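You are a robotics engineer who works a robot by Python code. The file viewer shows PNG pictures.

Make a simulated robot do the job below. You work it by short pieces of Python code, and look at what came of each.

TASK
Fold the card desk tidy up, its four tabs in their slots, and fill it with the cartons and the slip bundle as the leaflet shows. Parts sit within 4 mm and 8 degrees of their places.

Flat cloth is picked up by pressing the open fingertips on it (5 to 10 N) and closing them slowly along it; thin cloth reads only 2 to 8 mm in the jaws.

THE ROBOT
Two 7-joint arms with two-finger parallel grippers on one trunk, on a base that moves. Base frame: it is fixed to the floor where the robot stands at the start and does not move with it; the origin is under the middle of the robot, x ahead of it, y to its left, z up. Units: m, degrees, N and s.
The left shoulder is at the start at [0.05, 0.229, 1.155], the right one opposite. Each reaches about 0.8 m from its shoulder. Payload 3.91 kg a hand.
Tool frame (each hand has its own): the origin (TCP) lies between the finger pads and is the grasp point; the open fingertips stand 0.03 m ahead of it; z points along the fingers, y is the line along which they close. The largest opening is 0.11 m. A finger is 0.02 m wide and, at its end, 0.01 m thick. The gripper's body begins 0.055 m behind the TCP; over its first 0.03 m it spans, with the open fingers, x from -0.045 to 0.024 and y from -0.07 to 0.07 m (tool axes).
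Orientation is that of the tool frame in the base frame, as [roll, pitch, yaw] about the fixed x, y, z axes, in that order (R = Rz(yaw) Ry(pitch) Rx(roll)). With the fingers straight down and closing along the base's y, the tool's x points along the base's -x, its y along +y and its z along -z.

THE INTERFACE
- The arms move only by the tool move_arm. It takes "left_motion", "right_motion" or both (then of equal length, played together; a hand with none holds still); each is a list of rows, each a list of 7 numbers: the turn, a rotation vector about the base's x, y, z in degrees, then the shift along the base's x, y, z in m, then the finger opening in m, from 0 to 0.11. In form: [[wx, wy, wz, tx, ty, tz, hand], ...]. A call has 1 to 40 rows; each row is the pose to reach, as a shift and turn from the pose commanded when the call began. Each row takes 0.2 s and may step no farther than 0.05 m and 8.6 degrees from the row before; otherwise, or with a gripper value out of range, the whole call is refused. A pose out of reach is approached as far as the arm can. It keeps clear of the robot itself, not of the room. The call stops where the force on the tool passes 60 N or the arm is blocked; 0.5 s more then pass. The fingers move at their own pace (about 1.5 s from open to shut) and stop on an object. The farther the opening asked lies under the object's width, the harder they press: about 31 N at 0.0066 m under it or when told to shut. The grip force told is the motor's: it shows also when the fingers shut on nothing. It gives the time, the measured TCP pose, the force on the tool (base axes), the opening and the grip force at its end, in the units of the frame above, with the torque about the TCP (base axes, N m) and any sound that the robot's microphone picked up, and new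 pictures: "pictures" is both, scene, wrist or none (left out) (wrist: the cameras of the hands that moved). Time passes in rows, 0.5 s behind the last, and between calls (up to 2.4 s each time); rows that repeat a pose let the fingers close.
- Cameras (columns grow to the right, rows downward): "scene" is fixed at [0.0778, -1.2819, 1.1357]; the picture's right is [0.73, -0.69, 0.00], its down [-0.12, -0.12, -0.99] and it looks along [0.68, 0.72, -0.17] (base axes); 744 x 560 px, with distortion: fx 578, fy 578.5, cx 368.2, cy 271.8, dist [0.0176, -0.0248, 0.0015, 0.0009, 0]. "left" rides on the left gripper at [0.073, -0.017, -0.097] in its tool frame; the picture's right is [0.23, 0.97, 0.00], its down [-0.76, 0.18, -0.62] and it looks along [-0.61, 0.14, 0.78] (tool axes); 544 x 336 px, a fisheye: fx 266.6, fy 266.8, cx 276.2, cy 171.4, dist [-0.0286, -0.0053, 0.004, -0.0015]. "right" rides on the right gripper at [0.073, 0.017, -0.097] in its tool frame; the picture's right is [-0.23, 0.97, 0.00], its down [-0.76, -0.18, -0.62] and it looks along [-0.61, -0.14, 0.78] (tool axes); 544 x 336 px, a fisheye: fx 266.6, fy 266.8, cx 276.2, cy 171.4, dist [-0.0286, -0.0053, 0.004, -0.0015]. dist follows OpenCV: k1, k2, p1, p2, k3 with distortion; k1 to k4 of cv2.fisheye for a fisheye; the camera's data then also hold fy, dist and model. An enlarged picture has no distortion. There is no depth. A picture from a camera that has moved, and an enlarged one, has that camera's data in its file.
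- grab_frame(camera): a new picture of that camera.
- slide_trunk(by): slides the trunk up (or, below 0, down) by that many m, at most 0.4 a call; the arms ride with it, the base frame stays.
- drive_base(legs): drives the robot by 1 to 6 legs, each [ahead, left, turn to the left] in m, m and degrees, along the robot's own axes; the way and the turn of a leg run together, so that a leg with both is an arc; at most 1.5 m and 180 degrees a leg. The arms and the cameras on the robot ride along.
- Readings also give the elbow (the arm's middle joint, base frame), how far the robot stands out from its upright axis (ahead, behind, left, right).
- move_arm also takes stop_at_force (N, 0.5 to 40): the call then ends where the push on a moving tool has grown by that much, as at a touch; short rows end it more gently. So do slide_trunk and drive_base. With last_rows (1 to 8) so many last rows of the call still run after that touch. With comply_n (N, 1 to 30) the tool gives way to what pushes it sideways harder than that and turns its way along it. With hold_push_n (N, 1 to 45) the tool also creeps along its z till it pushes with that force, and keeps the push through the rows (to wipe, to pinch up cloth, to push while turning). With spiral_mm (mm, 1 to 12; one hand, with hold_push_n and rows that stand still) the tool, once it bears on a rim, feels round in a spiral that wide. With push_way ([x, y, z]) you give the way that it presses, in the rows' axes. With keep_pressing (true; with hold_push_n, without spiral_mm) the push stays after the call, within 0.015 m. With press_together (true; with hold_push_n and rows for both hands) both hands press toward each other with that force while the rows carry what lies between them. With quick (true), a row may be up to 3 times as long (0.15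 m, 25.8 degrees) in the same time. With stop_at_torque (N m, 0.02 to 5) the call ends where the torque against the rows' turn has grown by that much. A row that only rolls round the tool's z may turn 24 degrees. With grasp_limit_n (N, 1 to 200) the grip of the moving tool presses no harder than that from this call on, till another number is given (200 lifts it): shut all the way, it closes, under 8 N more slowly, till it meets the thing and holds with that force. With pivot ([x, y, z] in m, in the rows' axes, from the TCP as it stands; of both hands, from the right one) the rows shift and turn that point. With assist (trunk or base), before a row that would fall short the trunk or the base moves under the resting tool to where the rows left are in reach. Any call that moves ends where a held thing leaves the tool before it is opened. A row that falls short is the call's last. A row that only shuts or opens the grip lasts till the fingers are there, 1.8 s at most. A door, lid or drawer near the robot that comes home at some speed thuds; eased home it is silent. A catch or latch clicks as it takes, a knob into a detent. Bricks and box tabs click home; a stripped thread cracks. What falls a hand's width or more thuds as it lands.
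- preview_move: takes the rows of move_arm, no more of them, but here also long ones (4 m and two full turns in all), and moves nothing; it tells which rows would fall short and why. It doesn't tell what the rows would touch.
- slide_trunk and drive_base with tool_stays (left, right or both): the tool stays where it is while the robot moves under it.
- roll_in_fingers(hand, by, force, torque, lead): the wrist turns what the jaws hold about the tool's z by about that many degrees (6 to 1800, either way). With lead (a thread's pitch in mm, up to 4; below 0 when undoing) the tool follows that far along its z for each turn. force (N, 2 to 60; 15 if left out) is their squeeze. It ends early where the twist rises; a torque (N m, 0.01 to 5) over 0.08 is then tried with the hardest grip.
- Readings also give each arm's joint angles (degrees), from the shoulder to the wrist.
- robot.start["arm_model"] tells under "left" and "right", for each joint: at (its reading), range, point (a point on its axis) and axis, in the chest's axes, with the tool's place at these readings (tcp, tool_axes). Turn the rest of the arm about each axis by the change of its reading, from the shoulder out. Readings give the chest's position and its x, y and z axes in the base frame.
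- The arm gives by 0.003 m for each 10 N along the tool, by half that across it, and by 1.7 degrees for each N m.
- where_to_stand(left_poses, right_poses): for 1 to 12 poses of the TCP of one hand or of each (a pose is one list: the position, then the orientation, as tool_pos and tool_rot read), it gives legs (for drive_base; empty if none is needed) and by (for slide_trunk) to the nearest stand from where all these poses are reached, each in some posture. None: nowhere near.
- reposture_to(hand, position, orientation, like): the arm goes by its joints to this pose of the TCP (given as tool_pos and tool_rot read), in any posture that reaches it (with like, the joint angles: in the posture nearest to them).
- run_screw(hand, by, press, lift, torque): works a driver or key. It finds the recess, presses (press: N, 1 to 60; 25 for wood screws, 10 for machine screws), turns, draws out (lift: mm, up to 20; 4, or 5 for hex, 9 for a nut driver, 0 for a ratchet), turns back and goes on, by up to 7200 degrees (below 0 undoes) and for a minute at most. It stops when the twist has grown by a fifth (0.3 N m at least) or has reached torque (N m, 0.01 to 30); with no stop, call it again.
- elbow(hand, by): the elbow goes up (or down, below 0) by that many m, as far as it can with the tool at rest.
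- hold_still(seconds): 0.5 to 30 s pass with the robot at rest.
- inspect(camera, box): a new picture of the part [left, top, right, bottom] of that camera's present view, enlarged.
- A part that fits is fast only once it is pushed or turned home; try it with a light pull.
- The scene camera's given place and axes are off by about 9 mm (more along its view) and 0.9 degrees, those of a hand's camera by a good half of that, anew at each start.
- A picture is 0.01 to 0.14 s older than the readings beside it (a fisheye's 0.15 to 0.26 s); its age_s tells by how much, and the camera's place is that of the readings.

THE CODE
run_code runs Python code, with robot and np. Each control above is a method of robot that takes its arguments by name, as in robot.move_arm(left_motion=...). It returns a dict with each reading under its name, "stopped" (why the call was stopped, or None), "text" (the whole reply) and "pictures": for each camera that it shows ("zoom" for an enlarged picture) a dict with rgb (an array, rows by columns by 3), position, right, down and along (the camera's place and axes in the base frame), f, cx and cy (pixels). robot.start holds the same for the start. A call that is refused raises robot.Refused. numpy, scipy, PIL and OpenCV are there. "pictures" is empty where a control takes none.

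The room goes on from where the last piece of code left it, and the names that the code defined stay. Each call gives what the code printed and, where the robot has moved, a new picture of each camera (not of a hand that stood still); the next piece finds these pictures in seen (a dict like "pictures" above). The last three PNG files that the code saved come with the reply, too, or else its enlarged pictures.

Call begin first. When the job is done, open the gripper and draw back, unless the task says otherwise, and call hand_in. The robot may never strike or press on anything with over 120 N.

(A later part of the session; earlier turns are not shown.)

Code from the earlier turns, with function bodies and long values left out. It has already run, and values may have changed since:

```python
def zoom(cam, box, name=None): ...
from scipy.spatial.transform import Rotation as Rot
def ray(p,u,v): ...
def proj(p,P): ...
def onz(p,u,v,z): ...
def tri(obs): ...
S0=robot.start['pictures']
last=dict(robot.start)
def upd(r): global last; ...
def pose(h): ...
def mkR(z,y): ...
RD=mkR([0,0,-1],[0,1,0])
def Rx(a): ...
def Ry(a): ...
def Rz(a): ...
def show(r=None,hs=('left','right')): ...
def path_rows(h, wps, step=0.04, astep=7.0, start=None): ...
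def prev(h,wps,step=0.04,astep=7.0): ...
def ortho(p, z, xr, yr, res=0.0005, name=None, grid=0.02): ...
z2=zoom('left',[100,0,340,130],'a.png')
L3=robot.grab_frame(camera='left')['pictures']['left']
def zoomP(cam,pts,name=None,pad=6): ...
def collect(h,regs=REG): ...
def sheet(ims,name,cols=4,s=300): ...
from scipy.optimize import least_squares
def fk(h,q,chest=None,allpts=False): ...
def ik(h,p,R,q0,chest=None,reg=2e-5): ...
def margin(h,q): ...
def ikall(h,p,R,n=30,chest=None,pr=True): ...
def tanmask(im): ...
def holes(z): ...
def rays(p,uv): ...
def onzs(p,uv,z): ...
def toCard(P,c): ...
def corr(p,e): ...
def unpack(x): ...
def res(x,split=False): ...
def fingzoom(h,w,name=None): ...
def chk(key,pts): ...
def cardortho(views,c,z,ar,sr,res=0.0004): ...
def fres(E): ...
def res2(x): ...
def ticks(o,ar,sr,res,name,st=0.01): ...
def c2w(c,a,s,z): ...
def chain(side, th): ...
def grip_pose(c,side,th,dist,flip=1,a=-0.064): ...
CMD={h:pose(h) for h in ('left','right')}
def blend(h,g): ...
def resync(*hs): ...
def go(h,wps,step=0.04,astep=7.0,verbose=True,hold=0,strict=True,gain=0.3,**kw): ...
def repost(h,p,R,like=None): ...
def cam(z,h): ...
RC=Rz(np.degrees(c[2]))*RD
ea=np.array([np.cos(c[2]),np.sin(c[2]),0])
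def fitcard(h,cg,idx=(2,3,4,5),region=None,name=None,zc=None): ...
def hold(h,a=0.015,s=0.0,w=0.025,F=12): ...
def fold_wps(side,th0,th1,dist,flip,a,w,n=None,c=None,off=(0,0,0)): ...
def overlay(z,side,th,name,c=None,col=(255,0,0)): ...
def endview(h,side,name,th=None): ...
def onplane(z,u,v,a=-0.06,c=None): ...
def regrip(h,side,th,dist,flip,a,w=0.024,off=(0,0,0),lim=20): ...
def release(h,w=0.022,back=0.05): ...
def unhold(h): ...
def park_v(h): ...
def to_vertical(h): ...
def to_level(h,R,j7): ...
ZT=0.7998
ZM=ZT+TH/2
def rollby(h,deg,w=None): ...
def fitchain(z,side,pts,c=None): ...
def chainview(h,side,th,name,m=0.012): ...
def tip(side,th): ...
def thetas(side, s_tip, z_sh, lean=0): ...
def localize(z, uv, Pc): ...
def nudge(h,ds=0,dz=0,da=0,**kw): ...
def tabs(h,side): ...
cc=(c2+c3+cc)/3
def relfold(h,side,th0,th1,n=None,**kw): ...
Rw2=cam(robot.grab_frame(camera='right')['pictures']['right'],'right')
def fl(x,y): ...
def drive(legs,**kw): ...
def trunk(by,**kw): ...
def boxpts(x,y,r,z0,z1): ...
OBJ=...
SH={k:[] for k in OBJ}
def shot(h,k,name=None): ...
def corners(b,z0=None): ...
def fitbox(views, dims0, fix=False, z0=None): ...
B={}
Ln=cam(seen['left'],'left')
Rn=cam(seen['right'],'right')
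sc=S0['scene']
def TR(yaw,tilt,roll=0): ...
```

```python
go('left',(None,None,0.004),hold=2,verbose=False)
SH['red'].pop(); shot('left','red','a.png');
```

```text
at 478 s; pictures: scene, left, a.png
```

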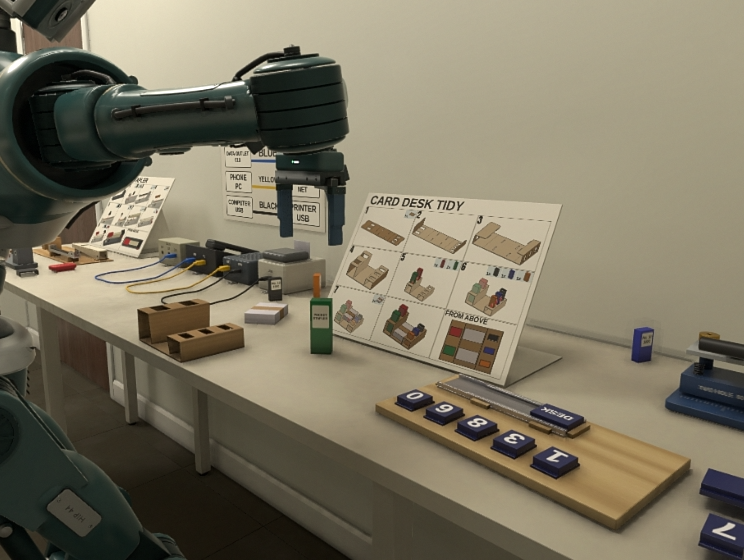

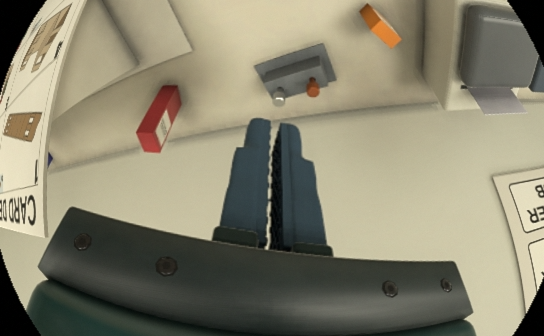

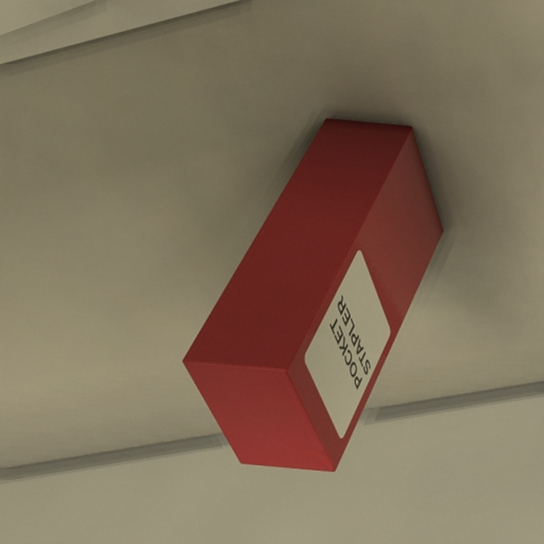

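```python
B['red']=fitbox([(SH['red'][1],[(182,361),(288,370),(335,471),(241,462)],[(326,119),(413,126),(443,230)])],[0.035,0.0233,0.0935])
Ln2=cam(seen['left'],'left')
print('leaflet top left',tri([(Ln2,45,235),(cam(z2,'left'),118,434)]), tri([(Ln2,45,235),(Ln,38,268)]))
print('wall',onz(Ln2,200,133,ZT),onz(Ln2,420,106,ZT),'printer',onz(Ln2,443,110,ZT))
print(last['chest position'],last['trunk travel left (down, up)'])
```

```text
box xy [ 1.0363 -0.4613] yaw -16.2 dims [34.9 23.7 94.5] rms 0.13
leaflet top left (array([ 0.9347, -0.4016,  1.0633]), [0.0004, 0.0004]) (array([ 0.986 , -0.5313,  1.0026]), [0.0411, 0.0411])
wall [ 1.1186 -0.4519  0.7998] [ 1.1115 -0.1113  0.7998] printer [ 1.1212 -0.0694  0.7998]
[0.2908, -0.2902, 1.1682] [-0.388, 0.115]
at 478 s; pictures: none, as the robot has not moved
```

```python
def p6(p,R): return [float(x) for x in p]+[float(x) for x in R.as_euler('xyz',degrees=True)]
def chest_at(x,y,hd,z): return (np.array([x,y,z]),Rz(hd).as_matrix())
def leafdist(P):
    # distance to the leaflet sheet
    o=np.array([0.787,-0.408,0.80]); u=np.array([0.145,0.006,0.268]); Lu=np.linalg.norm(u); u/=Lu; v=np.array([0.04,-1,0]); v/=np.linalg.norm(v); v-=u*(v@u)
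    d=P-o; a=np.clip(d@u,0,Lu); b=np.clip(d@v,0,0.42); return np.linalg.norm(d-np.outer(a,u)-np.outer(b,v),axis=1)
def handpts(p,R,w):
    pts=[[x,y,z] for x in(-0.045,0.024) for y in np.linspace(-0.07,0.07,5) for z in(-0.055,-0.085,-0.115)]
    pts+=[[x,sg*(w/2+y),z] for x in(-0.01,0.01) for sg in(-1,1) for y,z in((0.01,0.03),(0.016,0.005),(0.02,-0.05))]
    pts+=[[x,y,z] for x in(0.065,0.115) for y in(-0.045,0.045) for z in(-0.085,-0.14)]
    return p+R.apply(pts)
def clear(h,p,R,q,chest,w=0.06):
    J=fk(h,q,chest,allpts=True); seg=lambda a,b: a+np.linspace(0,1,15)[:,None]*(b-a)
    hp=handpts(p,R,w)
    return dict(fore=round(leafdist(seg(J[3],J[5])).min()-0.05,3),wrist=round(leafdist(seg(J[5],p-0.1*R.apply([0,0,1]))).min()-0.05,3),hand=round(leafdist(hp).min(),3),low=round(hp[:,2].min()-ZT,3),wall=round(1.115-hp[:,0].max(),3),elbow=J[3].round(2))
pg=np.array([1.0363,-0.4613,0.874])
for yaw,t in ((-55,45),(-60,45),(-65,45),(-60,55)):
  for roll in (0,180):
    R=TR(yaw,t,roll)
    if roll==0: print(robot.where_to_stand(left_poses=[p6(pg,R)])['text'].replace('\n',' '))
    ch=chest_at(0.29,-0.40,-28,1.12)
    q,e=ik('left',pg,R,[93,0,-90,40,-95,60,-165 if roll==0 else 15],ch)
    print(yaw,t,roll,q.round(),round(e,4),clear('left',pg,R,q,ch))
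```

```text
legs: [[0.0, -0.15, 0.0], [0.0, 0.0, -60.0]] by: 0.0
-55 45 0 [  93.   43. -120.   70.  -90.   19. -169.] 0.0253 {'fore': np.float64(-0.0), 'wrist': np.float64(-0.0), 'hand': np.float64(0.053), 'low': np.float64(0.046), 'wall': np.float64(0.025), 'elbow': array([ 0.75, -0.16,  1.12])}
-55 45 180 [ 74.  44. -83.  61. -87.  37. -15.] 0.0 {'fore': np.float64(0.023), 'wrist': np.float64(0.023), 'hand': np.float64(0.053), 'low': np.float64(0.046), 'wall': np.float64(0.03), 'elbow': array([ 0.74, -0.15,  1.06])}
legs: [[0.0, -0.15, 0.0], [0.0, 0.0, -60.0]] by: 0.0
-60 45 0 [  96.   42. -125.   72.  -90.   15. -169.] 0.038 {'fore': np.float64(-0.001), 'wrist': np.float64(-0.001), 'hand': np.float64(0.053), 'low': np.float64(0.046), 'wall': np.float64(0.022), 'elbow': array([ 0.75, -0.16,  1.13])}
-60 45 180 [ 72.  42. -78.  58. -83.  41. -27.] 0.0 {'fore': np.float64(0.034), 'wrist': np.float64(0.034), 'hand': np.float64(0.054), 'low': np.float64(0.046), 'wall': np.float64(0.029), 'elbow': array([ 0.74, -0.16,  1.05])}
legs: [[0.0, -0.15, 0.0], [0.0, 0.0, -60.0]] by: 0.0
-65 45 0 [  99.   41. -131.   73.  -90.   11. -169.] 0.0505 {'fore': np.float64(0.0), 'wrist': np.float64(0.0), 'hand': np.float64(0.054), 'low': np.float64(0.046), 'wall': np.float64(0.018), 'elbow': array([ 0.75, -0.16,  1.14])}
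-65 45 180 [ 70.  41. -73.  54. -79.  45. -37.] 0.0 {'fore': np.float64(0.043), 'wrist': np.float64(0.044), 'hand': np.float64(0.055), 'low': np.float64(0.046), 'wall': np.float64(0.025), 'elbow': array([ 0.74, -0.17,  1.04])}
legs: [[0.0, -0.15, 0.0], [0.0, 0.0, -60.0]] by: 0.0
-60 55 0 [  95.   44. -128.   72.  -90.    2. -169.] 0.0313 {'fore': np.float64(0.021), 'wrist': np.float64(0.021), 'hand': np.float64(0.051), 'low': np.float64(0.029), 'wall': np.float64(0.028), 'elbow': array([ 0.74, -0.15,  1.13])}
-60 55 180 [ 64.  45. -69.  61. -79.  32. -34.] 0.0 {'fore': np.float64(0.05), 'wrist': np.float64(0.049), 'hand': np.float64(0.044), 'low': np.float64(0.049), 'wall': np.float64(0.029), 'elbow': array([ 0.73, -0.14,  1.02])}
at 478 s; pictures: scene
```

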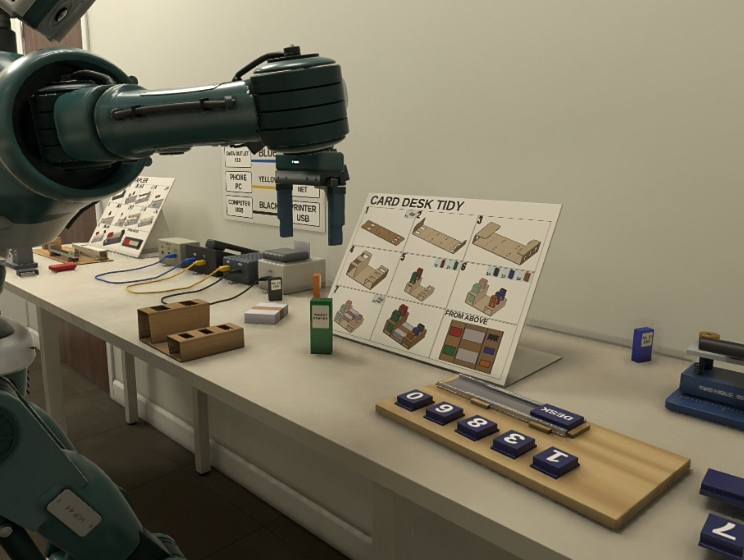

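```python
o,d=ray(Rw2,*fl(12,195)); print('chair top corner',o+d*(-0.87-o[1])/d[1], o+d*(-0.90-o[1])/d[1])
go('left',[([0.80,-0.18,1.05],TR(0,15),0.07),([0.70,-0.03,1.05],TR(0,15),0.07)],verbose=False)
rollby('left',-180)
go('right',[([0.66,-0.47,1.06],TR(0,0),0.11)])
print(last['right_elbow'],last['left_elbow'],last['stands out'])
```

```text
chair top corner [ 0.1581 -0.87    0.9893] [ 0.118  -0.9     0.9764]
[ 96.  66. -84. 125. -94.  90.  58.]
t=486.5 stopped=None
 right p=[ 0.6602 -0.4705  1.0634] rot=[-179.9    0.   179.7] F=[ 0.6 -2.   0.2] M=[ 0.02 -0.01  0.01] w=0.1105 g=0.2 q=[ 100   51  -84  121  -78   98 -108]
 right joints allow a turn about the tool's z of: [280.0, -60.0]
   cmd [ 0.6601 -0.4701  1.061 ] dev mm [ 0.1 -0.4  2.4]
[0.5539, -0.7479, 1.2095] [0.4816, 0.2154, 1.1856] [0.478, 0.295, 0.567, 0.517]
at 486 s; pictures: scene, right, left
```

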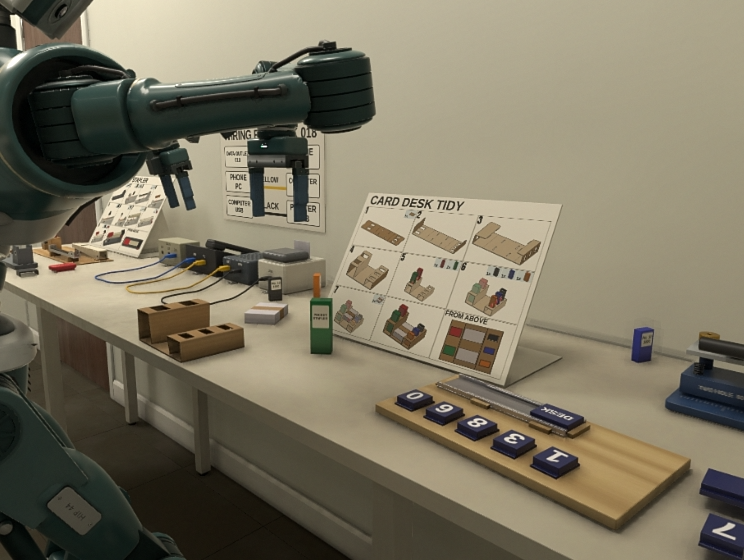

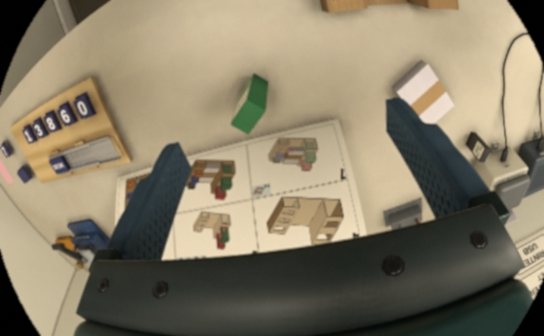

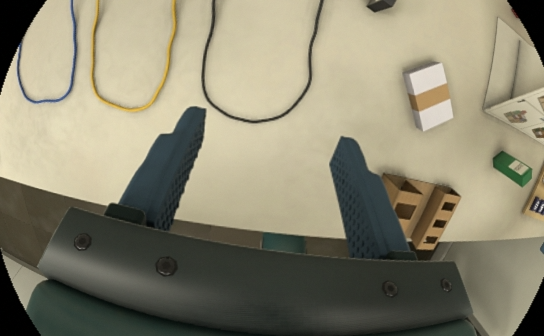

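```python
scn=seen['scene']
def ony(p,u,v,y):
    o,d=ray(p,u,v); return o+d*(y-o[1])/d[1]
print('pelvis',ony(scn,37,360,-0.36),ony(scn,37,360,-0.42))
for uv in ((35,400),(60,430),(90,462),(140,510),(160,535),(186,555)): print(uv,ony(scn,*uv,-0.44))
Ln3=cam(seen['left'],'left')
zoom('scene',[0,300,260,560],'a.png');
```

```text
pelvis [ 0.284  -0.36    0.8646] [ 0.2705 -0.42    0.8822]
(35, 400) [ 0.259 -0.44   0.834]
(60, 430) [ 0.2856 -0.44    0.7826]
(90, 462) [ 0.3205 -0.44    0.7222]
(140, 510) [ 0.3864 -0.44    0.6182]
(160, 535) [ 0.4149 -0.44    0.5623]
(186, 555) [ 0.4561 -0.44    0.5065]
at 486 s; pictures: a.png
```

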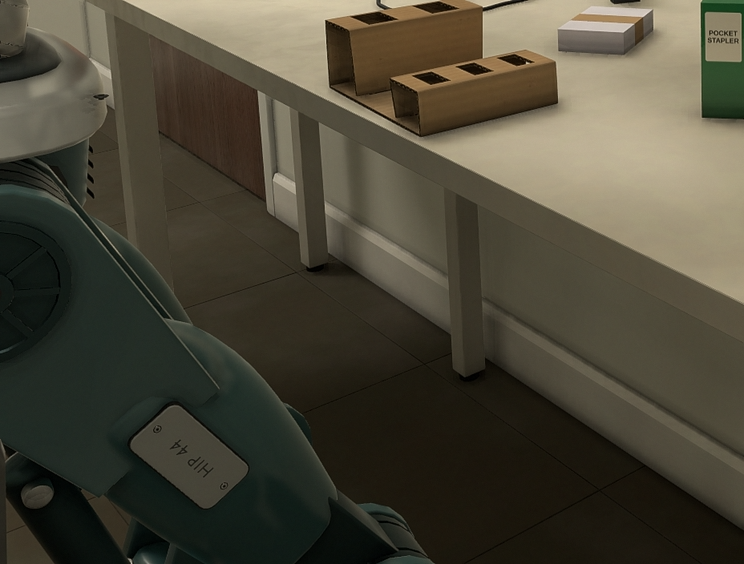

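```python
go('right',[([0.58,-0.52,1.06],TR(0,0),0.11)],verbose=False)
drive([[0.10,-0.13,0]])
Rg=TR(-62,52,180); zg=Rg.apply([0,0,1]); dh=Rz(-62).apply([1,0,0])
pg=np.array([1.0363,-0.4613,0.872])
pre=pg-0.10*dh+[0,0,0.06]
q=last['left_joint angles']
for p in (pre+[-0.08,0.06,0.07],pre,pg):
    q,e=ik('left',p,Rg,q); print(q.round(),round(e,4),clear('left',p,Rg,q,None,w=0.07))
prev('left',[(pre+[-0.08,0.06,0.07],Rg,0.07),(pre,Rg,0.07),(pg,Rg,0.07)])
```

```text
None [0.3879, -0.4191, 0.4] [0.3894, -0.4199, 1.1722] [0.478, 0.295, 0.567, 0.567] []
[ 71.  52. -76. 105. -88.  42. -16.] 0.0 {'fore': np.float64(0.195), 'wrist': np.float64(0.117), 'hand': np.float64(0.044), 'low': np.float64(0.176), 'wall': np.float64(0.152), 'elbow': array([0.64, 0.04, 1.11])}
[ 67.  32. -77.  78. -87.  38. -29.] 0.0 {'fore': np.float64(0.112), 'wrist': np.float64(0.063), 'hand': np.float64(0.021), 'low': np.float64(0.106), 'wall': np.float64(0.072), 'elbow': array([ 0.69, -0.04,  1.07])}
[ 65.   8. -74.  47. -83.  37. -44.] 0.0 {'fore': np.float64(0.049), 'wrist': np.float64(0.05), 'hand': np.float64(0.048), 'low': np.float64(0.046), 'wall': np.float64(0.025), 'elbow': array([ 0.72, -0.16,  1.04])}
every row is in reach
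at 490 s; pictures: scene, right, left
```

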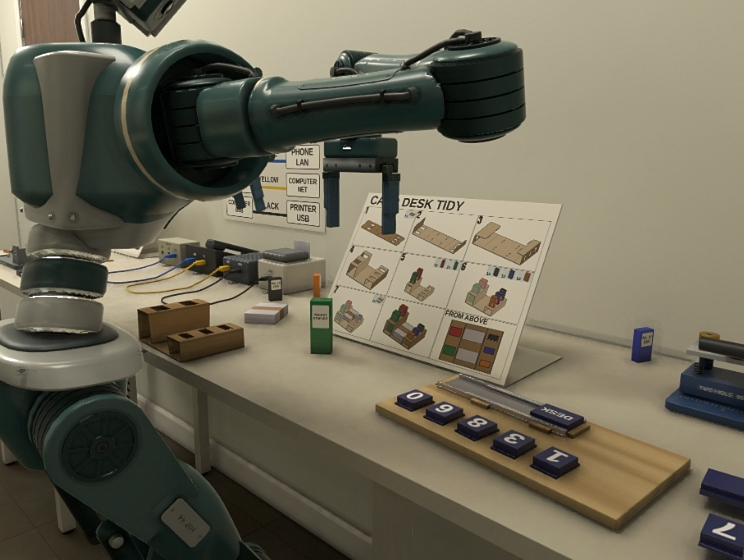

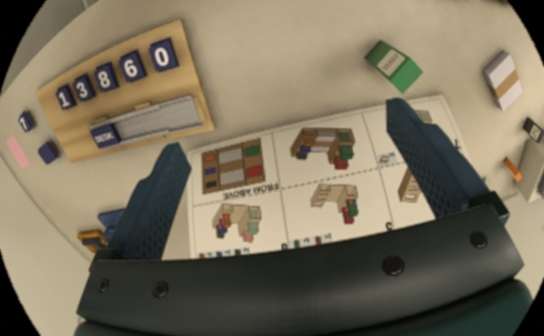

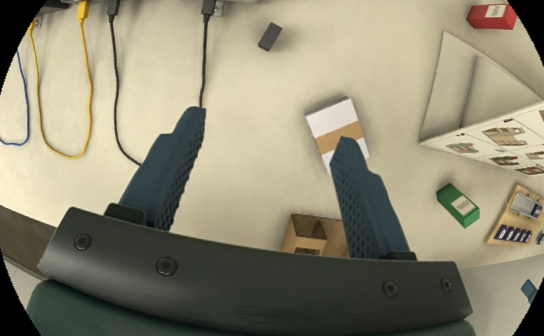

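```python
def pathclear(h,wps,n=4):
    p0,R0=CMD[h]; q=last[h+'_joint angles']; out=[]
    for p,R,w in wps:
        for t in np.linspace(0,1,n+1)[1:]:
            pp=p0+(np.array(p)-p0)*t; RR=Rot.from_rotvec((R*R0.inv()).as_rotvec()*t)*R0
            q,e=ik(h,pp,RR,q); d=clear(h,pp,RR,q,None,w); out.append([d[k] for k in('fore','wrist','hand','low','wall')]+[e])
        p0,R0=np.array(p),R
    out=np.array(out); print('min fore,wrist,hand,low,wall',out[:,:5].min(0),'ik',out[:,5].max().round(4))
wp=[([0.88,-0.20,1.04],TR(-40,40,180),0.07),([0.97,-0.28,0.99],Rg,0.07),([1.015,-0.36,0.93],Rg,0.07),(pg-0.05*dh+[0.008,0,0.03],Rg,0.07)]
pathclear('left',wp+[(pg,Rg,0.07)])
```

```text
min fore,wrist,hand,low,wall [0.049 0.05  0.032 0.046 0.025] ik 0.0
at 490 s; pictures: none, as the robot has not moved
```

```python
go('left',wp[:2],step=0.03,astep=6,hold=1)
go('left',wp[2:3],step=0.015,hold=3,stop_at_force=5)
shot('left','red','a.png');
```

```text
t=492.9 stopped=None
 left p=[ 0.9703 -0.281   0.9901] rot=[-179.9  -51.9  -61.8] F=[-0.5 -0.4 -0.1] M=[ 0.   -0.02 -0.01] w=0.0698 g=0.0 q=[ 73  47 -77  88 -75  43 -35]
 left joints allow a turn about the tool's z of: [140.0, -270.0]
   cmd [ 0.9701 -0.2803  0.99  ] dev mm [ 0.2 -0.7  0.1]
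t=498.0 stopped=None
 left p=[ 1.0156 -0.3589  0.9286] rot=[179.9 -51.9 -62.2] F=[-0.4 -0.1 -0.1] M=[0.03 0.01 0.01] w=0.0698 g=0.0 q=[ 69  29 -79  69 -77  39 -39]
 left joints allow a turn about the tool's z of: [130.0, -270.0]
   cmd [ 1.0152 -0.3597  0.9296] dev mm [ 0.4  0.8 -1. ]
at 498 s; pictures: scene, left, a.png
```

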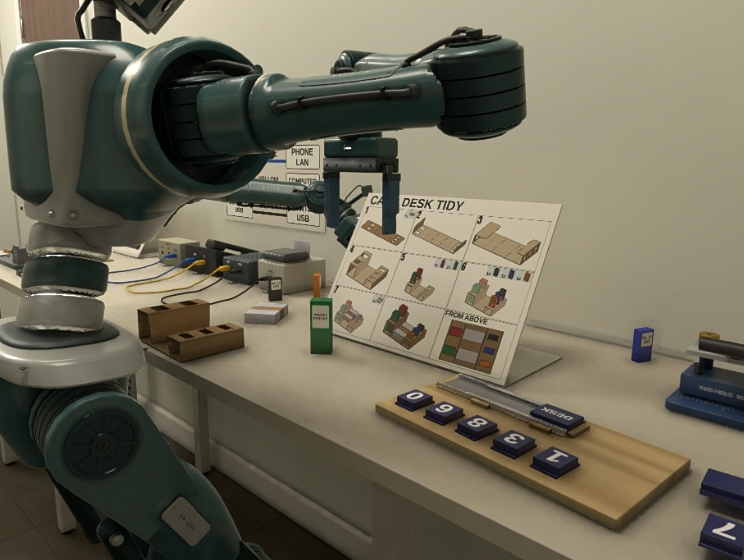

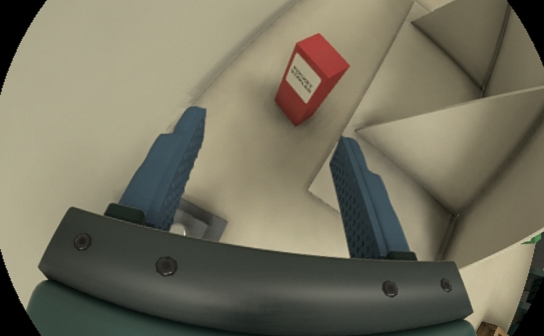

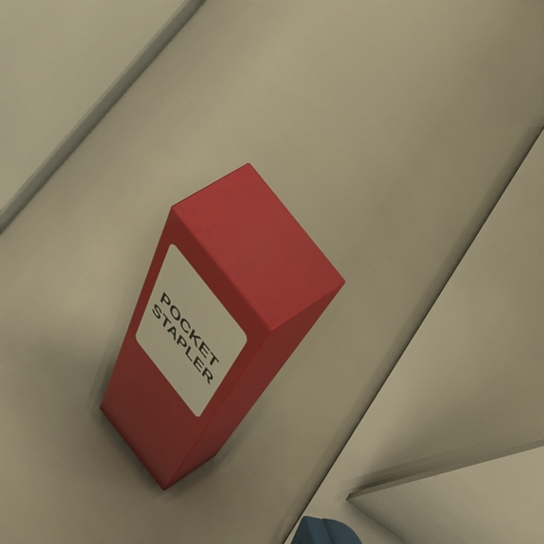

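```python
b=fitbox([(SH['red'][-1],[(173,207),(249,163),(346,282),(273,333)],[(100,408),(165,490),(219,453)])],[0.035,0.0235,0.094],fix=True)
B['red']=b; pg=np.array([b[0],b[1],0.868])
r=go('left',[(pg-0.05*dh+[0.002,0,0.032],Rg,0.07),(pg,Rg,0.07)],step=0.008,hold=2,stop_at_force=3)
if not r['stopped']:
    go('left',(None,None,0.05),hold=1,verbose=False)
    go('left',(None,None,0.0),hold=6,grasp_limit_n=7)
zoom('left',[170,30,400,230],'a.png');
```

```text
box xy [ 1.0365 -0.4635] yaw -15.7 dims [35.  23.5 94. ] rms 0.47
t=503.6 stopped=None
 left p=[ 1.0356 -0.4608  0.8677] rot=[179.9 -51.9 -62.2] F=[ 0.3  0.2 -0.8] M=[-0.02  0.    0.01] w=0.0698 g=0.0 q=[ 66   8 -78  45 -77  35 -46]
 left joints allow a turn about the tool's z of: [120.0, -270.0]
   cmd [ 1.0362 -0.4627  0.8679] dev mm [-0.6  1.9 -0.2]
t=507.6 stopped=None
 left p=[ 1.0357 -0.4627  0.8681] rot=[-179.6  -52.2  -62.4] F=[-0.5  0.5  1.1] M=[ 0.03  0.   -0.01] w=0.0416 g=8.9 q=[ 65   8 -78  46 -77  34 -47]
 left joints allow a turn about the tool's z of: [120.0, -270.0]
   cmd [ 1.036  -0.4627  0.868 ] dev mm [-0.3  0.   0.1]
at 508 s; pictures: scene, left, a.png
```

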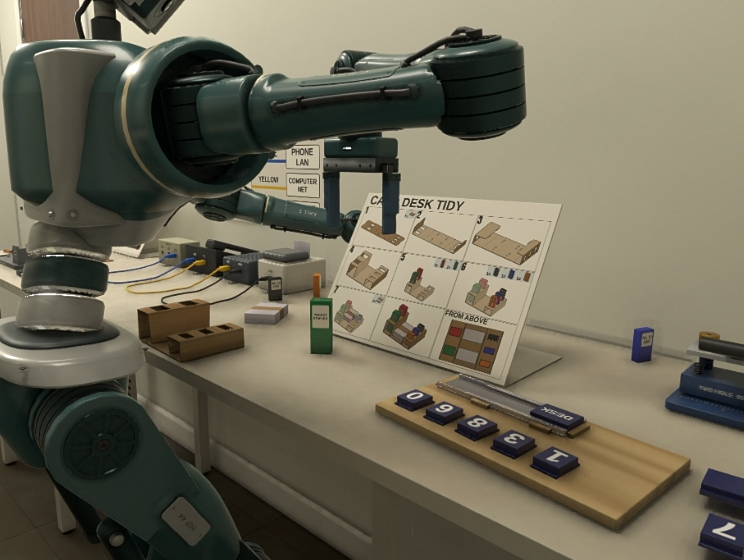

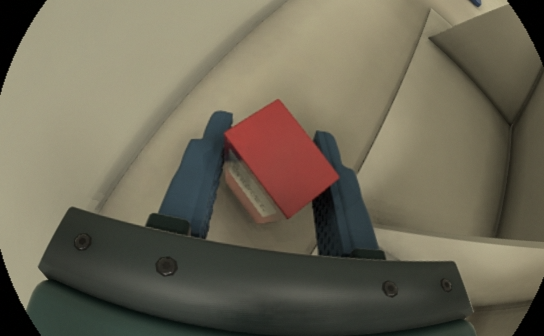

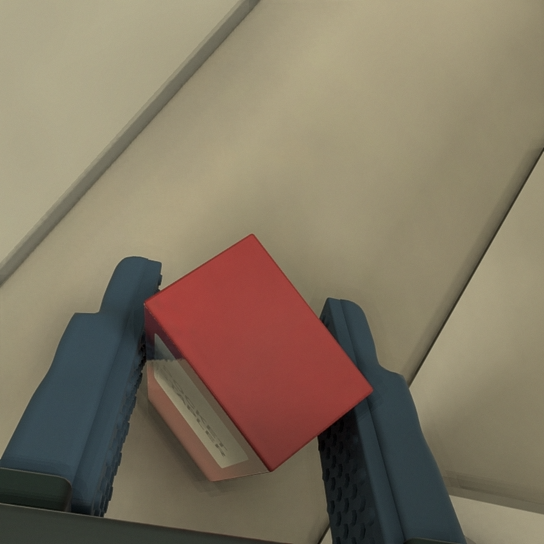

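```python
go('left',[(pg+[0,0,0.012],Rg,None)],step=0.004,hold=1)
wp2=[([1.022,-0.41,0.915],Rg,0.0),([1.012,-0.35,0.955],Rg,0.0),([0.96,-0.27,1.0],Rg,0.0),([0.86,-0.2,1.02],TR(-40,52,180),0.0)]
pathclear('left',[(p,R,0.045) for p,R,_ in wp2])
go('left',wp2,step=0.012,astep=4,hold=1)
```

```text
t=508.9 stopped=None
 left p=[ 1.0366 -0.4636  0.879 ] rot=[-179.7  -52.2  -62.4] F=[-0.9  0.3 -1.2] M=[-0.03  0.04 -0.01] w=0.0416 g=8.7 q=[ 67   8 -79  47 -78  35 -45]
 left joints allow a turn about the tool's z of: [130.0, -270.0]
   cmd [ 1.0365 -0.4636  0.8797] dev mm [ 0.1 -0.  -0.7]
min fore,wrist,hand,low,wall [0.052 0.049 0.034 0.062 0.034] ik 0.0
t=515.8 stopped=None
 left p=[ 0.8594 -0.2007  1.0224] rot=[180.  -52.3 -39.9] F=[-0.6  0.5  0.7] M=[-0.05 -0.03  0.02] w=0.0416 g=8.7 q=[  76   76  -82  124 -107   36   14]
 left joints allow a turn about the tool's z of: [190.0, -160.0]
   cmd [ 0.8598 -0.2002  1.0207] dev mm [-0.4 -0.5  1.7]
at 516 s; pictures: scene, left
```

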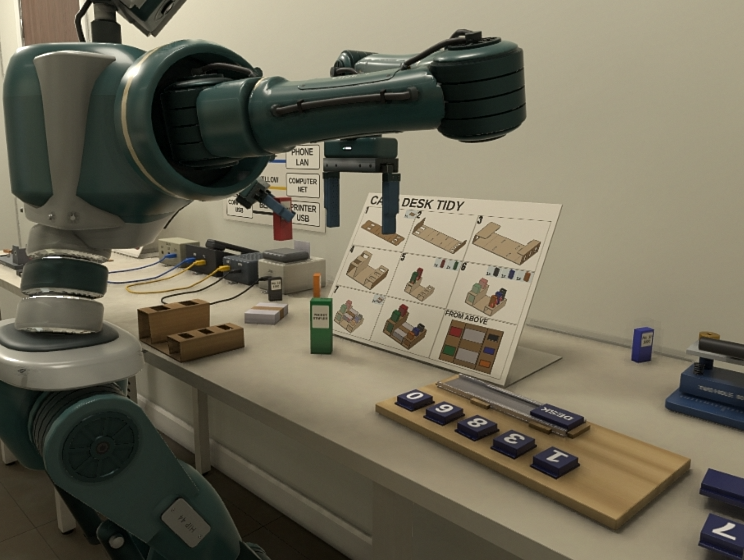

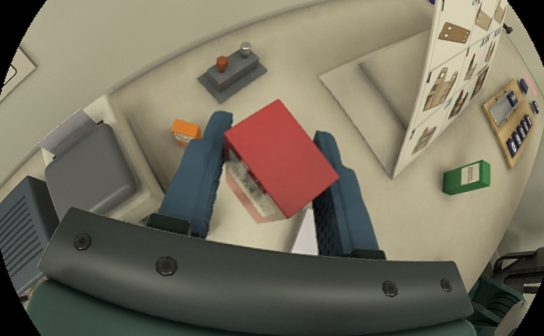

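```python
drive([[0,0.12,0],[-0.25,0,0]])
Rs=TR(-35,52,180); ps=np.array([0.62,-0.14,0.868])
go('left',[(ps+[0,0,0.08],Rs,0.0),(ps+[0,0,0.008],Rs,0.0)],step=0.015,hold=1)
r=go('left',(ps-[0,0,0.006],Rs,0.0),step=0.001,stop_at_force=2.5)
```

```text
stopped in leg 1: the robot was blocked (no touch is felt but through what it carries); the commanded pose is now the measured one [0.389, -0.3812, 0.2] [0.3875, -0.3782, 1.1721] [0.514, 0.295, 0.59, 0.565] []
t=522.0 stopped=None
 left p=[ 0.7515 -0.1486  0.9869] rot=[179.7 -52.1 -37.7] F=[0.8 0.1 0.2] M=[-0.02  0.04 -0.01] w=0.0416 g=8.3 q=[  67   93  -86  144 -128   29   30]
 left hand out of reach, approached as far as the arm can: row 8 (row 8: joint 4 at its end (1 is at the shoulder); short by 0.005 m and 0.0 degrees) | left joints allow a turn about the tool's z of: [200.0, -140.0] | the trunk leant on something, up to 20 N | stops so far: 1
   cmd [ 0.7515 -0.1486  0.9869] dev mm [0. 0. 0.]
Traceback (most recent call last):
  File "code87", line 4, in <module>
    go('left',[(ps+[0,0,0.08],Rs,0.0),(ps+[0,0,0.008],Rs,0.0)],step=0.015,hold=1)
    ~~^^^^^^^^^^^^^^^^^^^^^^^^^^^^^^^^^^^^^^^^^^^^^^^^^^^^^^^^^^^^^^^^^^^^^^^^^^^
  File "code24", line 22, in go
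    if strict and bad: raise RuntimeError('move fell short')
                       ^^^^^^^^^^^^^^^^^^^^^^^^^^^^^^^^^^^^^
RuntimeError: move fell short
at 522 s; pictures: scene, right, left
```

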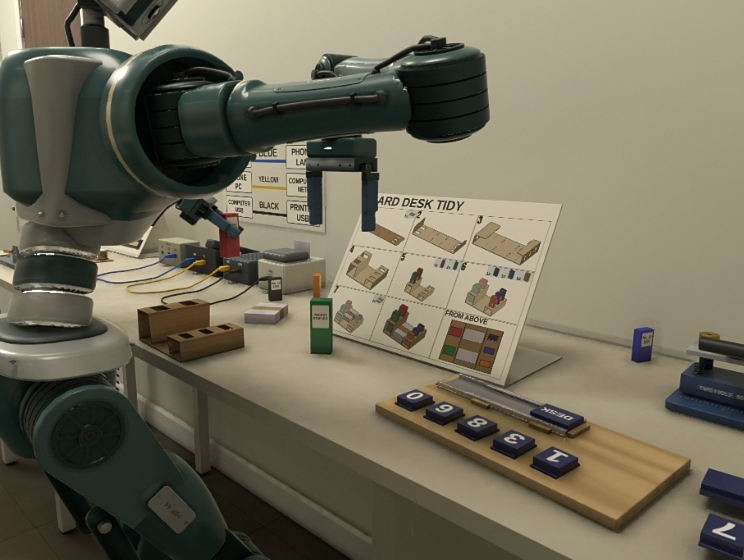

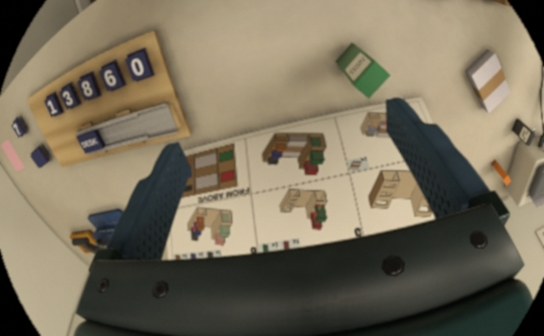

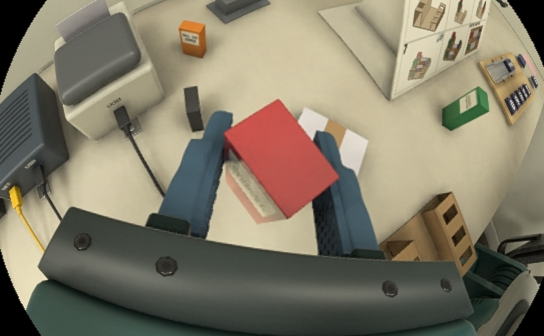

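```python
def drive(legs,**kw):
    r=upd(robot.drive_base(legs=legs,**kw)); resync(); print(r['stopped'],r['robot x, y, heading'],r['chest position'],r['stands out'],[l for l in r['text'].split('\n') if any(k in l for k in ('heard','bump','leant','stops'))])
    if r['stopped']: raise RuntimeError('drive stopped')
    return r
zoom('scene',[0,300,260,560],'a.png')
zoom('left',[420,180,544,336],'b.png')
drive([[-0.15,0,0]])
```

```text
None [0.2409, -0.3798, 0.2] [0.2408, -0.3791, 1.1713] [0.407, 0.295, 0.602, 0.566] ['the trunk leant on something, up to 10 N', 'stops so far: 1']
at 524 s; pictures: scene, right, left, a.png, b.png
```

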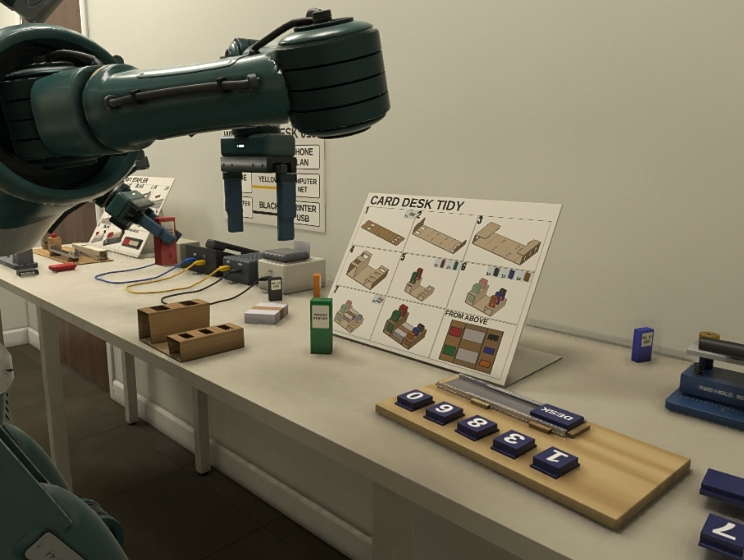

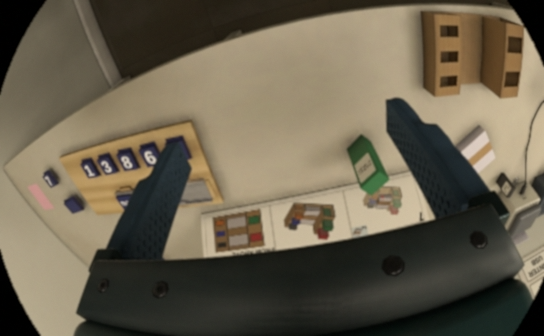

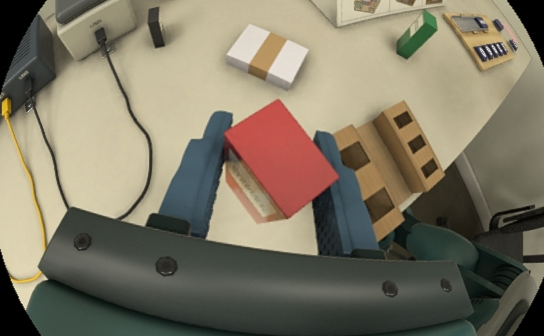

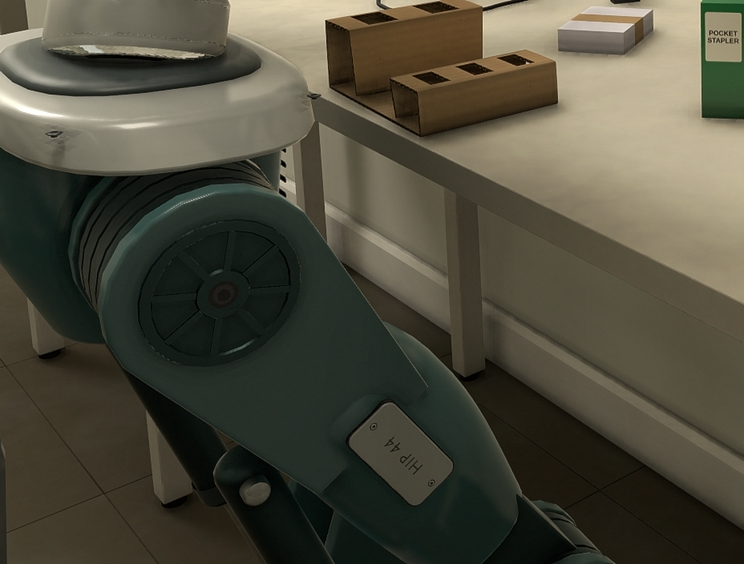

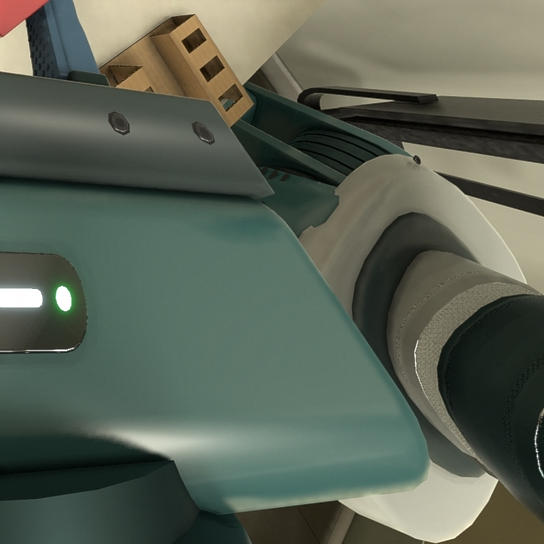

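```python
drive([[-0.10,0.08,0]])
Rs=TR(-35,52,180); ps=np.array([0.62,-0.14,0.868])
go('left',[(ps+[0,0,0.08],Rs,0.0),(ps+[0,0,0.008],Rs,0.0)],step=0.015,hold=1)
r=go('left',(ps-[0,0,0.006],Rs,0.0),step=0.001,stop_at_force=2.5)
```

```text
None [0.1404, -0.3013, 0.4] [0.1416, -0.2986, 1.1719] [0.407, 0.295, 0.602, 0.566] ['stops so far: 1']
t=528.7 stopped=None
 left p=[ 0.6167 -0.1398  0.8762] rot=[-179.9  -52.   -35. ] F=[ 0.  -1.1 -0.9] M=[0.03 0.02 0.02] w=0.0416 g=9.1 q=[  55   59  -85  116 -156   33   49]
 left joints allow a turn about the tool's z of: [230.0, -200.0] | stops so far: 1
   cmd [ 0.619  -0.1399  0.8761] dev mm [-2.3  0.1  0.1]
t=531.5 stopped=stopped in row 12 (left hand): the force on the tool changed by as much as was asked; the commanded pose now lies on the row's line, as far along as the tool got
 left p=[ 0.6209 -0.1397  0.8679] rot=[-179.7  -51.9  -35. ] F=[-0.5  0.4 -0.9] M=[ 0.    0.02 -0.01] w=0.0416 g=8.4 q=[  54   58  -85  115 -156   32   49]
 left joints allow a turn about the tool's z of: [230.0, -210.0] | stops so far: 1 | stopped in row 12 (left hand): the force on the tool changed by as much as was asked; the commanded pose now lies on the row's line, as far along as the tool got
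   cmd [ 0.6209 -0.1397  0.8679] dev mm [0. 0. 0.]
at 532 s; pictures: scene, right, left
```

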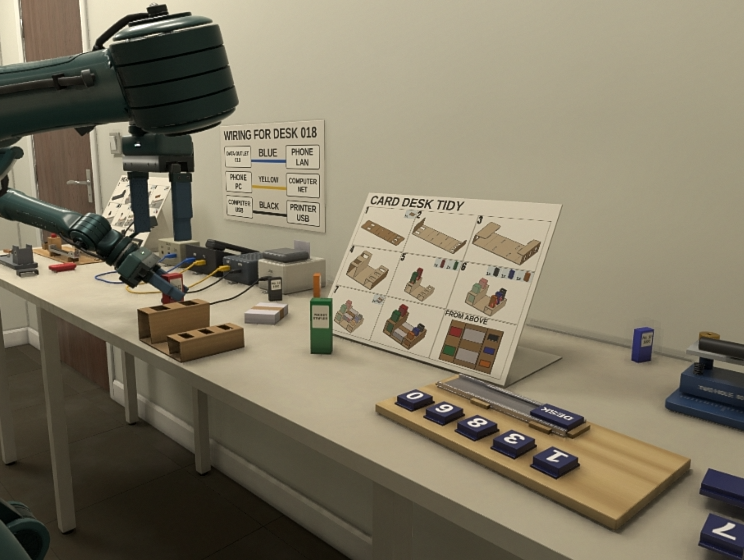

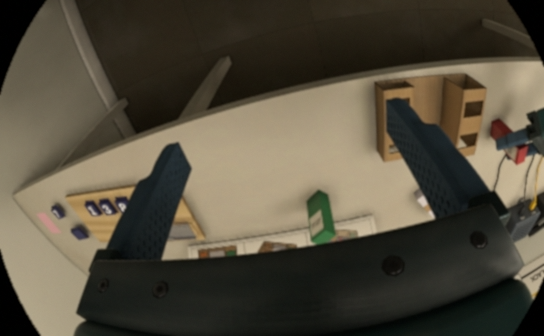

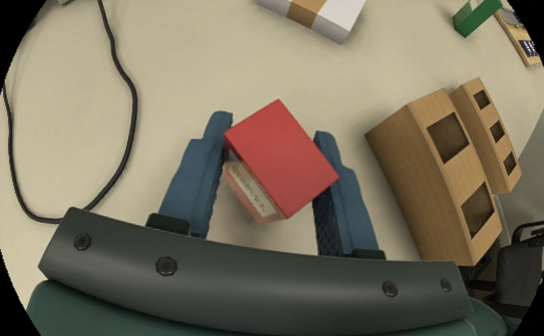

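```python
go('left',(None,None,0.065),hold=2,verbose=False)
p,R=CMD['left']
go('left',[(p-R.apply([0,0,0.08]),R,None),(p-R.apply([0,0,0.08])+[0,0,0.08],R,None)],step=0.015,verbose=False)
go('left',([0.56,-0.08,1.02],TR(0,10,180),0.07))
rollby('left',180)
go('left',([0.60,-0.14,0.97],RD,0.10),hold=3)
OBJ['red']=(0.62,-0.14,0.028,0.90)
shot('left','red','a.png');
```

```text
t=537.7 stopped=None
 left p=[ 0.5605 -0.0807  1.0217] rot=[-180.   -10.3   -0.2] F=[ 0.6 -0.9  0.6] M=[ 0.03 -0.02 -0.03] w=0.0699 g=0.0 q=[ 85  56 -77 120 -97  94  63]
 left joints allow a turn about the tool's z of: [230.0, -110.0] | stops so far: 1
   cmd [ 0.5602 -0.0802  1.0205] dev mm [ 0.3 -0.5  1.2]
[  86.   56.  -79.  120.  -97.   93. -117.]
t=544.2 stopped=None
 left p=[ 0.6005 -0.1403  0.97  ] rot=[ 179.9    0.  -179.9] F=[ 1.1 -0.4 -0.5] M=[ 0.   -0.01  0.03] w=0.1002 g=0.0 q=[  86   40  -87  102  -93   91 -118]
 left joints allow a turn about the tool's z of: [50.0, -290.0] | stops so far: 1
   cmd [ 0.6001 -0.1401  0.97  ] dev mm [ 0.4 -0.2  0. ]
at 544 s; pictures: scene, left, a.png
```

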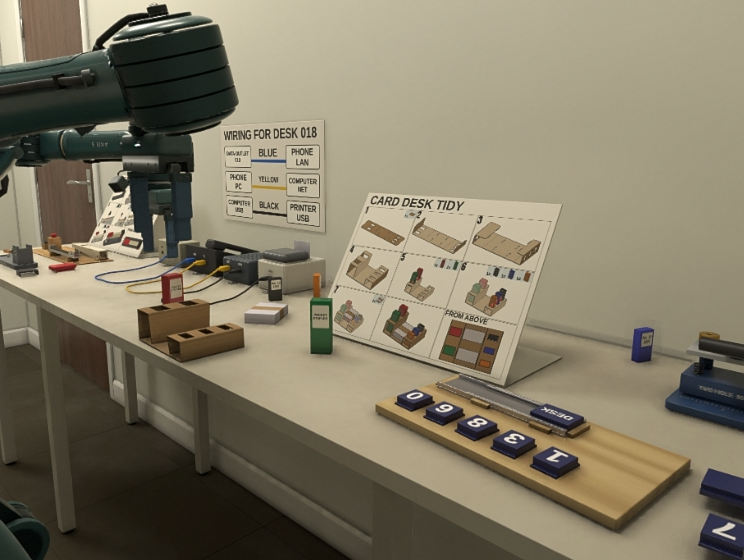

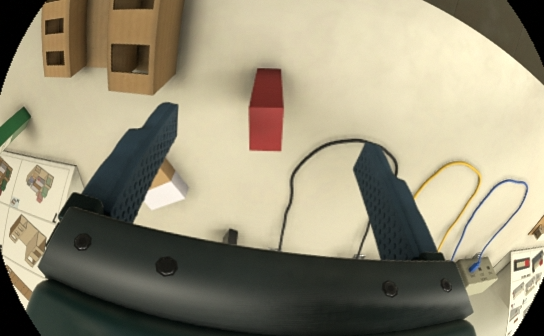

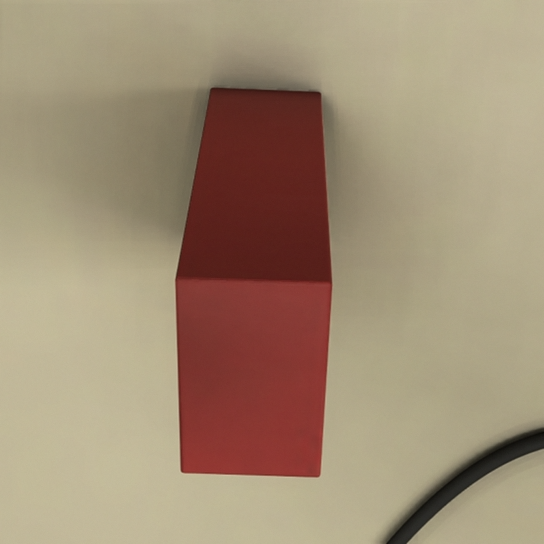

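```python
BIG=[0.0352,0.0235,0.094]; SM=[0.0295,0.0145,0.056]
B['red']=fitbox([(SH['red'][-1],[(176,278),(332,282),(320,477),(181,472)],[(210,88),(322,92)])],BIG,fix=True)
go('left',[([0.58,-0.32,0.97],RC,0.11),([0.58,-0.325,0.93],RC,0.11)],hold=3)
ct=cc.copy(); ct[0]=0.569; ct[1]=-0.322
ZH={'L':ZM+0.0578+0.0015,'R':ZM+0.0338+0.0015}
HOLE={'red':('L',0.0282,0.0602,0.0256,0.0382),'green':('L',-0.0282,0.0602,0.0256,0.0382),'black':('R',0.0369,-0.0602,0.0164,0.0315),'blue':('R',0,-0.0602,0.0164,0.0315),'orange':('R',-0.0369,-0.0602,0.0164,0.0315)}
def holepts(c_,k):
    sd,a,s,wa,ws=HOLE[k]; return np.array([c2w(c_,a+i*wa/2,s+j*ws/2,ZH[sd]) for i,j in ((1,1),(-1,1),(-1,-1),(1,-1))])
zT=cam(zoomP('left',np.vstack([holepts(ct,k) for k in HOLE]),'a.png',pad=8),'left')
for k in HOLE: print(k,proj(zT,holepts(ct,k)).round().tolist())
```

```text
box xy [ 0.6213 -0.1389] yaw 10.8 dims [35.2 23.5 94. ] rms 0.26
t=546.3 stopped=None
 left p=[ 0.5799 -0.3239  0.9293] rot=[ 179.8    0.2 -177.4] F=[-0.1  1.4 -1. ] M=[-0.02  0.    0.  ] w=0.1098 g=0.0 q=[  82   10  -90   87  -98   88 -100]
 left joints allow a turn about the tool's z of: [70.0, -280.0] | stops so far: 1
   cmd [ 0.58   -0.3247  0.9298] dev mm [-0.1  0.8 -0.5]
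red [[381.0, 459.0], [409.0, 412.0], [322.0, 393.0], [300.0, 443.0]]
green [[449.0, 342.0], [491.0, 271.0], [386.0, 242.0], [354.0, 319.0]]
black [[111.0, 384.0], [114.0, 351.0], [38.0, 334.0], [39.0, 369.0]]
blue [[118.0, 304.0], [122.0, 262.0], [37.0, 241.0], [38.0, 285.0]]
orange [[128.0, 202.0], [133.0, 146.0], [35.0, 117.0], [36.0, 177.0]]
at 546 s; pictures: scene, left, a.png
```

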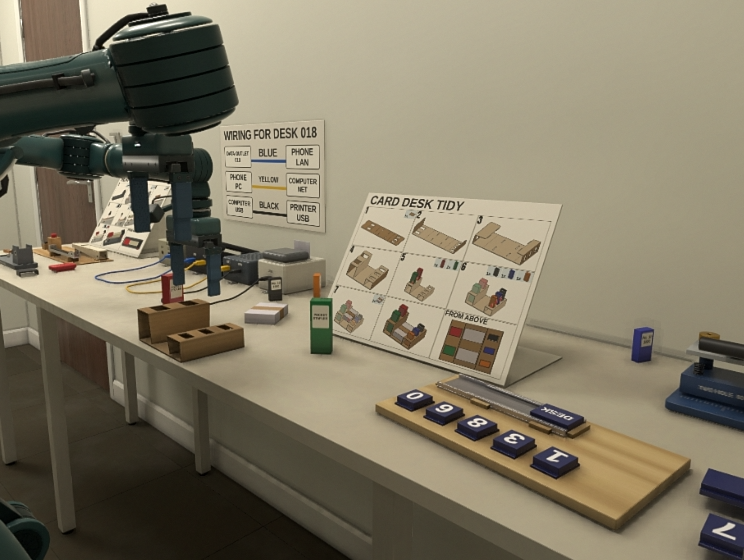

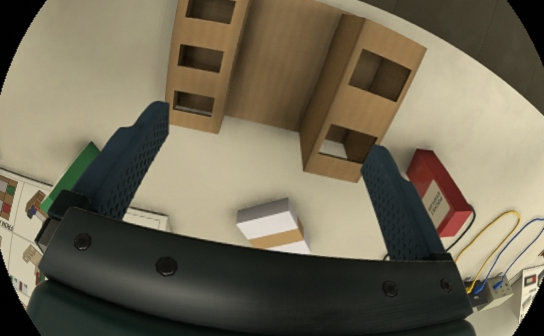

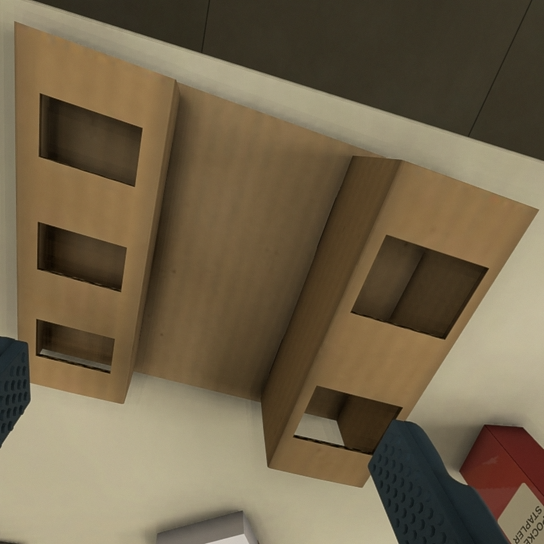

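```python
def fittidy(z,clicks,c0_):
    # clicks: {hole:[(u,v)...]}; each is matched to the nearest corner
    ob=[]
    for k,pts in clicks.items():
        sd,a,s,wa,ws=HOLE[k]; M=np.array([[a+i*wa/2,s+j*ws/2] for i,j in ((1,1),(-1,1),(-1,-1),(1,-1))])
        for u,v in pts:
            P=onz(z,u,v,ZH[sd]); ob.append((M[np.argmin(np.linalg.norm(M-toCard(P,c0_),axis=1))],P[:2],k))
    f=lambda x: np.concatenate([c2w(x,m[0],m[1],0)[:2]-w for m,w,_ in ob])*1000
    s=least_squares(f,c0_[:3],x_scale=0.001); r_=s.fun.reshape(-1,2)
    print('tidy',s.x[:2],round(np.degrees(s.x[2]),2),{k:r_[[o[2]==k for o in ob]].mean(0).round(1).tolist() for k in clicks})
    return np.r_[s.x,c0_[3]]
ct=fittidy(zT,dict(green=[(386,235),(489,267),(446,339),(351,313)],red=[(317,386),(402,406),(293,435)],orange=[(40,94),(142,128),(135,186),(39,156)],blue=[(38,222),(126,247),(121,291),(37,268)],black=[(36,319),(114,338),(110,373),(36,355)]),ct)
cc=ct.copy()
go('left',(None,None,0.018),hold=1,verbose=False)
hold('left',a=0.0,s=0.0,w=0.018,F=8)
p,R=CMD['left']
r=go('left',[(p,None,None),(p+0.036*ea,Rz(2.4-np.degrees(ct[2]))*R,None)],step=0.002,hold_push_n=8)
unhold('left')
go('left',([0.605,-0.325,0.93],RC,0.11),hold=4)
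ct[0]+=0.034
zT=cam(zoomP('left',np.vstack([holepts(ct,k) for k in HOLE]),'a.png',pad=8),'left')
```

```text
tidy [ 0.5651 -0.3229] 0.12 {'green': [-0.5, 1.7], 'red': [0.4, 2.2], 'orange': [-0.1, -1.2], 'blue': [0.1, -1.1], 'black': [0.2, -1.1]}
t=558.4 stopped=None
 left p=[ 0.565  -0.3231  0.8327] rot=[ 180.     0.  -179.7] F=[-1.   1.7  8.4] M=[ 0.03  0.06 -0.01] w=0.0185 g=0.2 q=[  74    9  -97   84 -105   79 -102]
 left joints allow a turn about the tool's z of: [70.0, -300.0] | stops so far: 1
   cmd [ 0.565  -0.3231  0.8327] dev mm [0. 0. 0.]
t=562.7 stopped=None
 left p=[ 0.6013 -0.3221  0.8339] rot=[ 180.    -0.1 -178. ] F=[-3.  -0.2  7.2] M=[ 0.02  0.04 -0.01] w=0.0184 g=0.1 q=[  74    7  -96   76 -103   79 -107]
 left joints allow a turn about the tool's z of: [60.0, -300.0] | stops so far: 1
   cmd [ 0.6013 -0.3221  0.8339] dev mm [0. 0. 0.]
t=566.3 stopped=None
 left p=[ 0.6053 -0.3249  0.9296] rot=[ 180.    -0.2 -177.4] F=[-0.5  0.5 -0.9] M=[ 0.    0.01 -0.04] w=0.1097 g=0.0 q=[  83    8  -90   80  -96   87 -105]
 left joints allow a turn about the tool's z of: [60.0, -280.0] | stops so far: 1
   cmd [ 0.6051 -0.325   0.9299] dev mm [ 0.2  0.1 -0.3]
at 566 s; pictures: scene, left, a.png
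```

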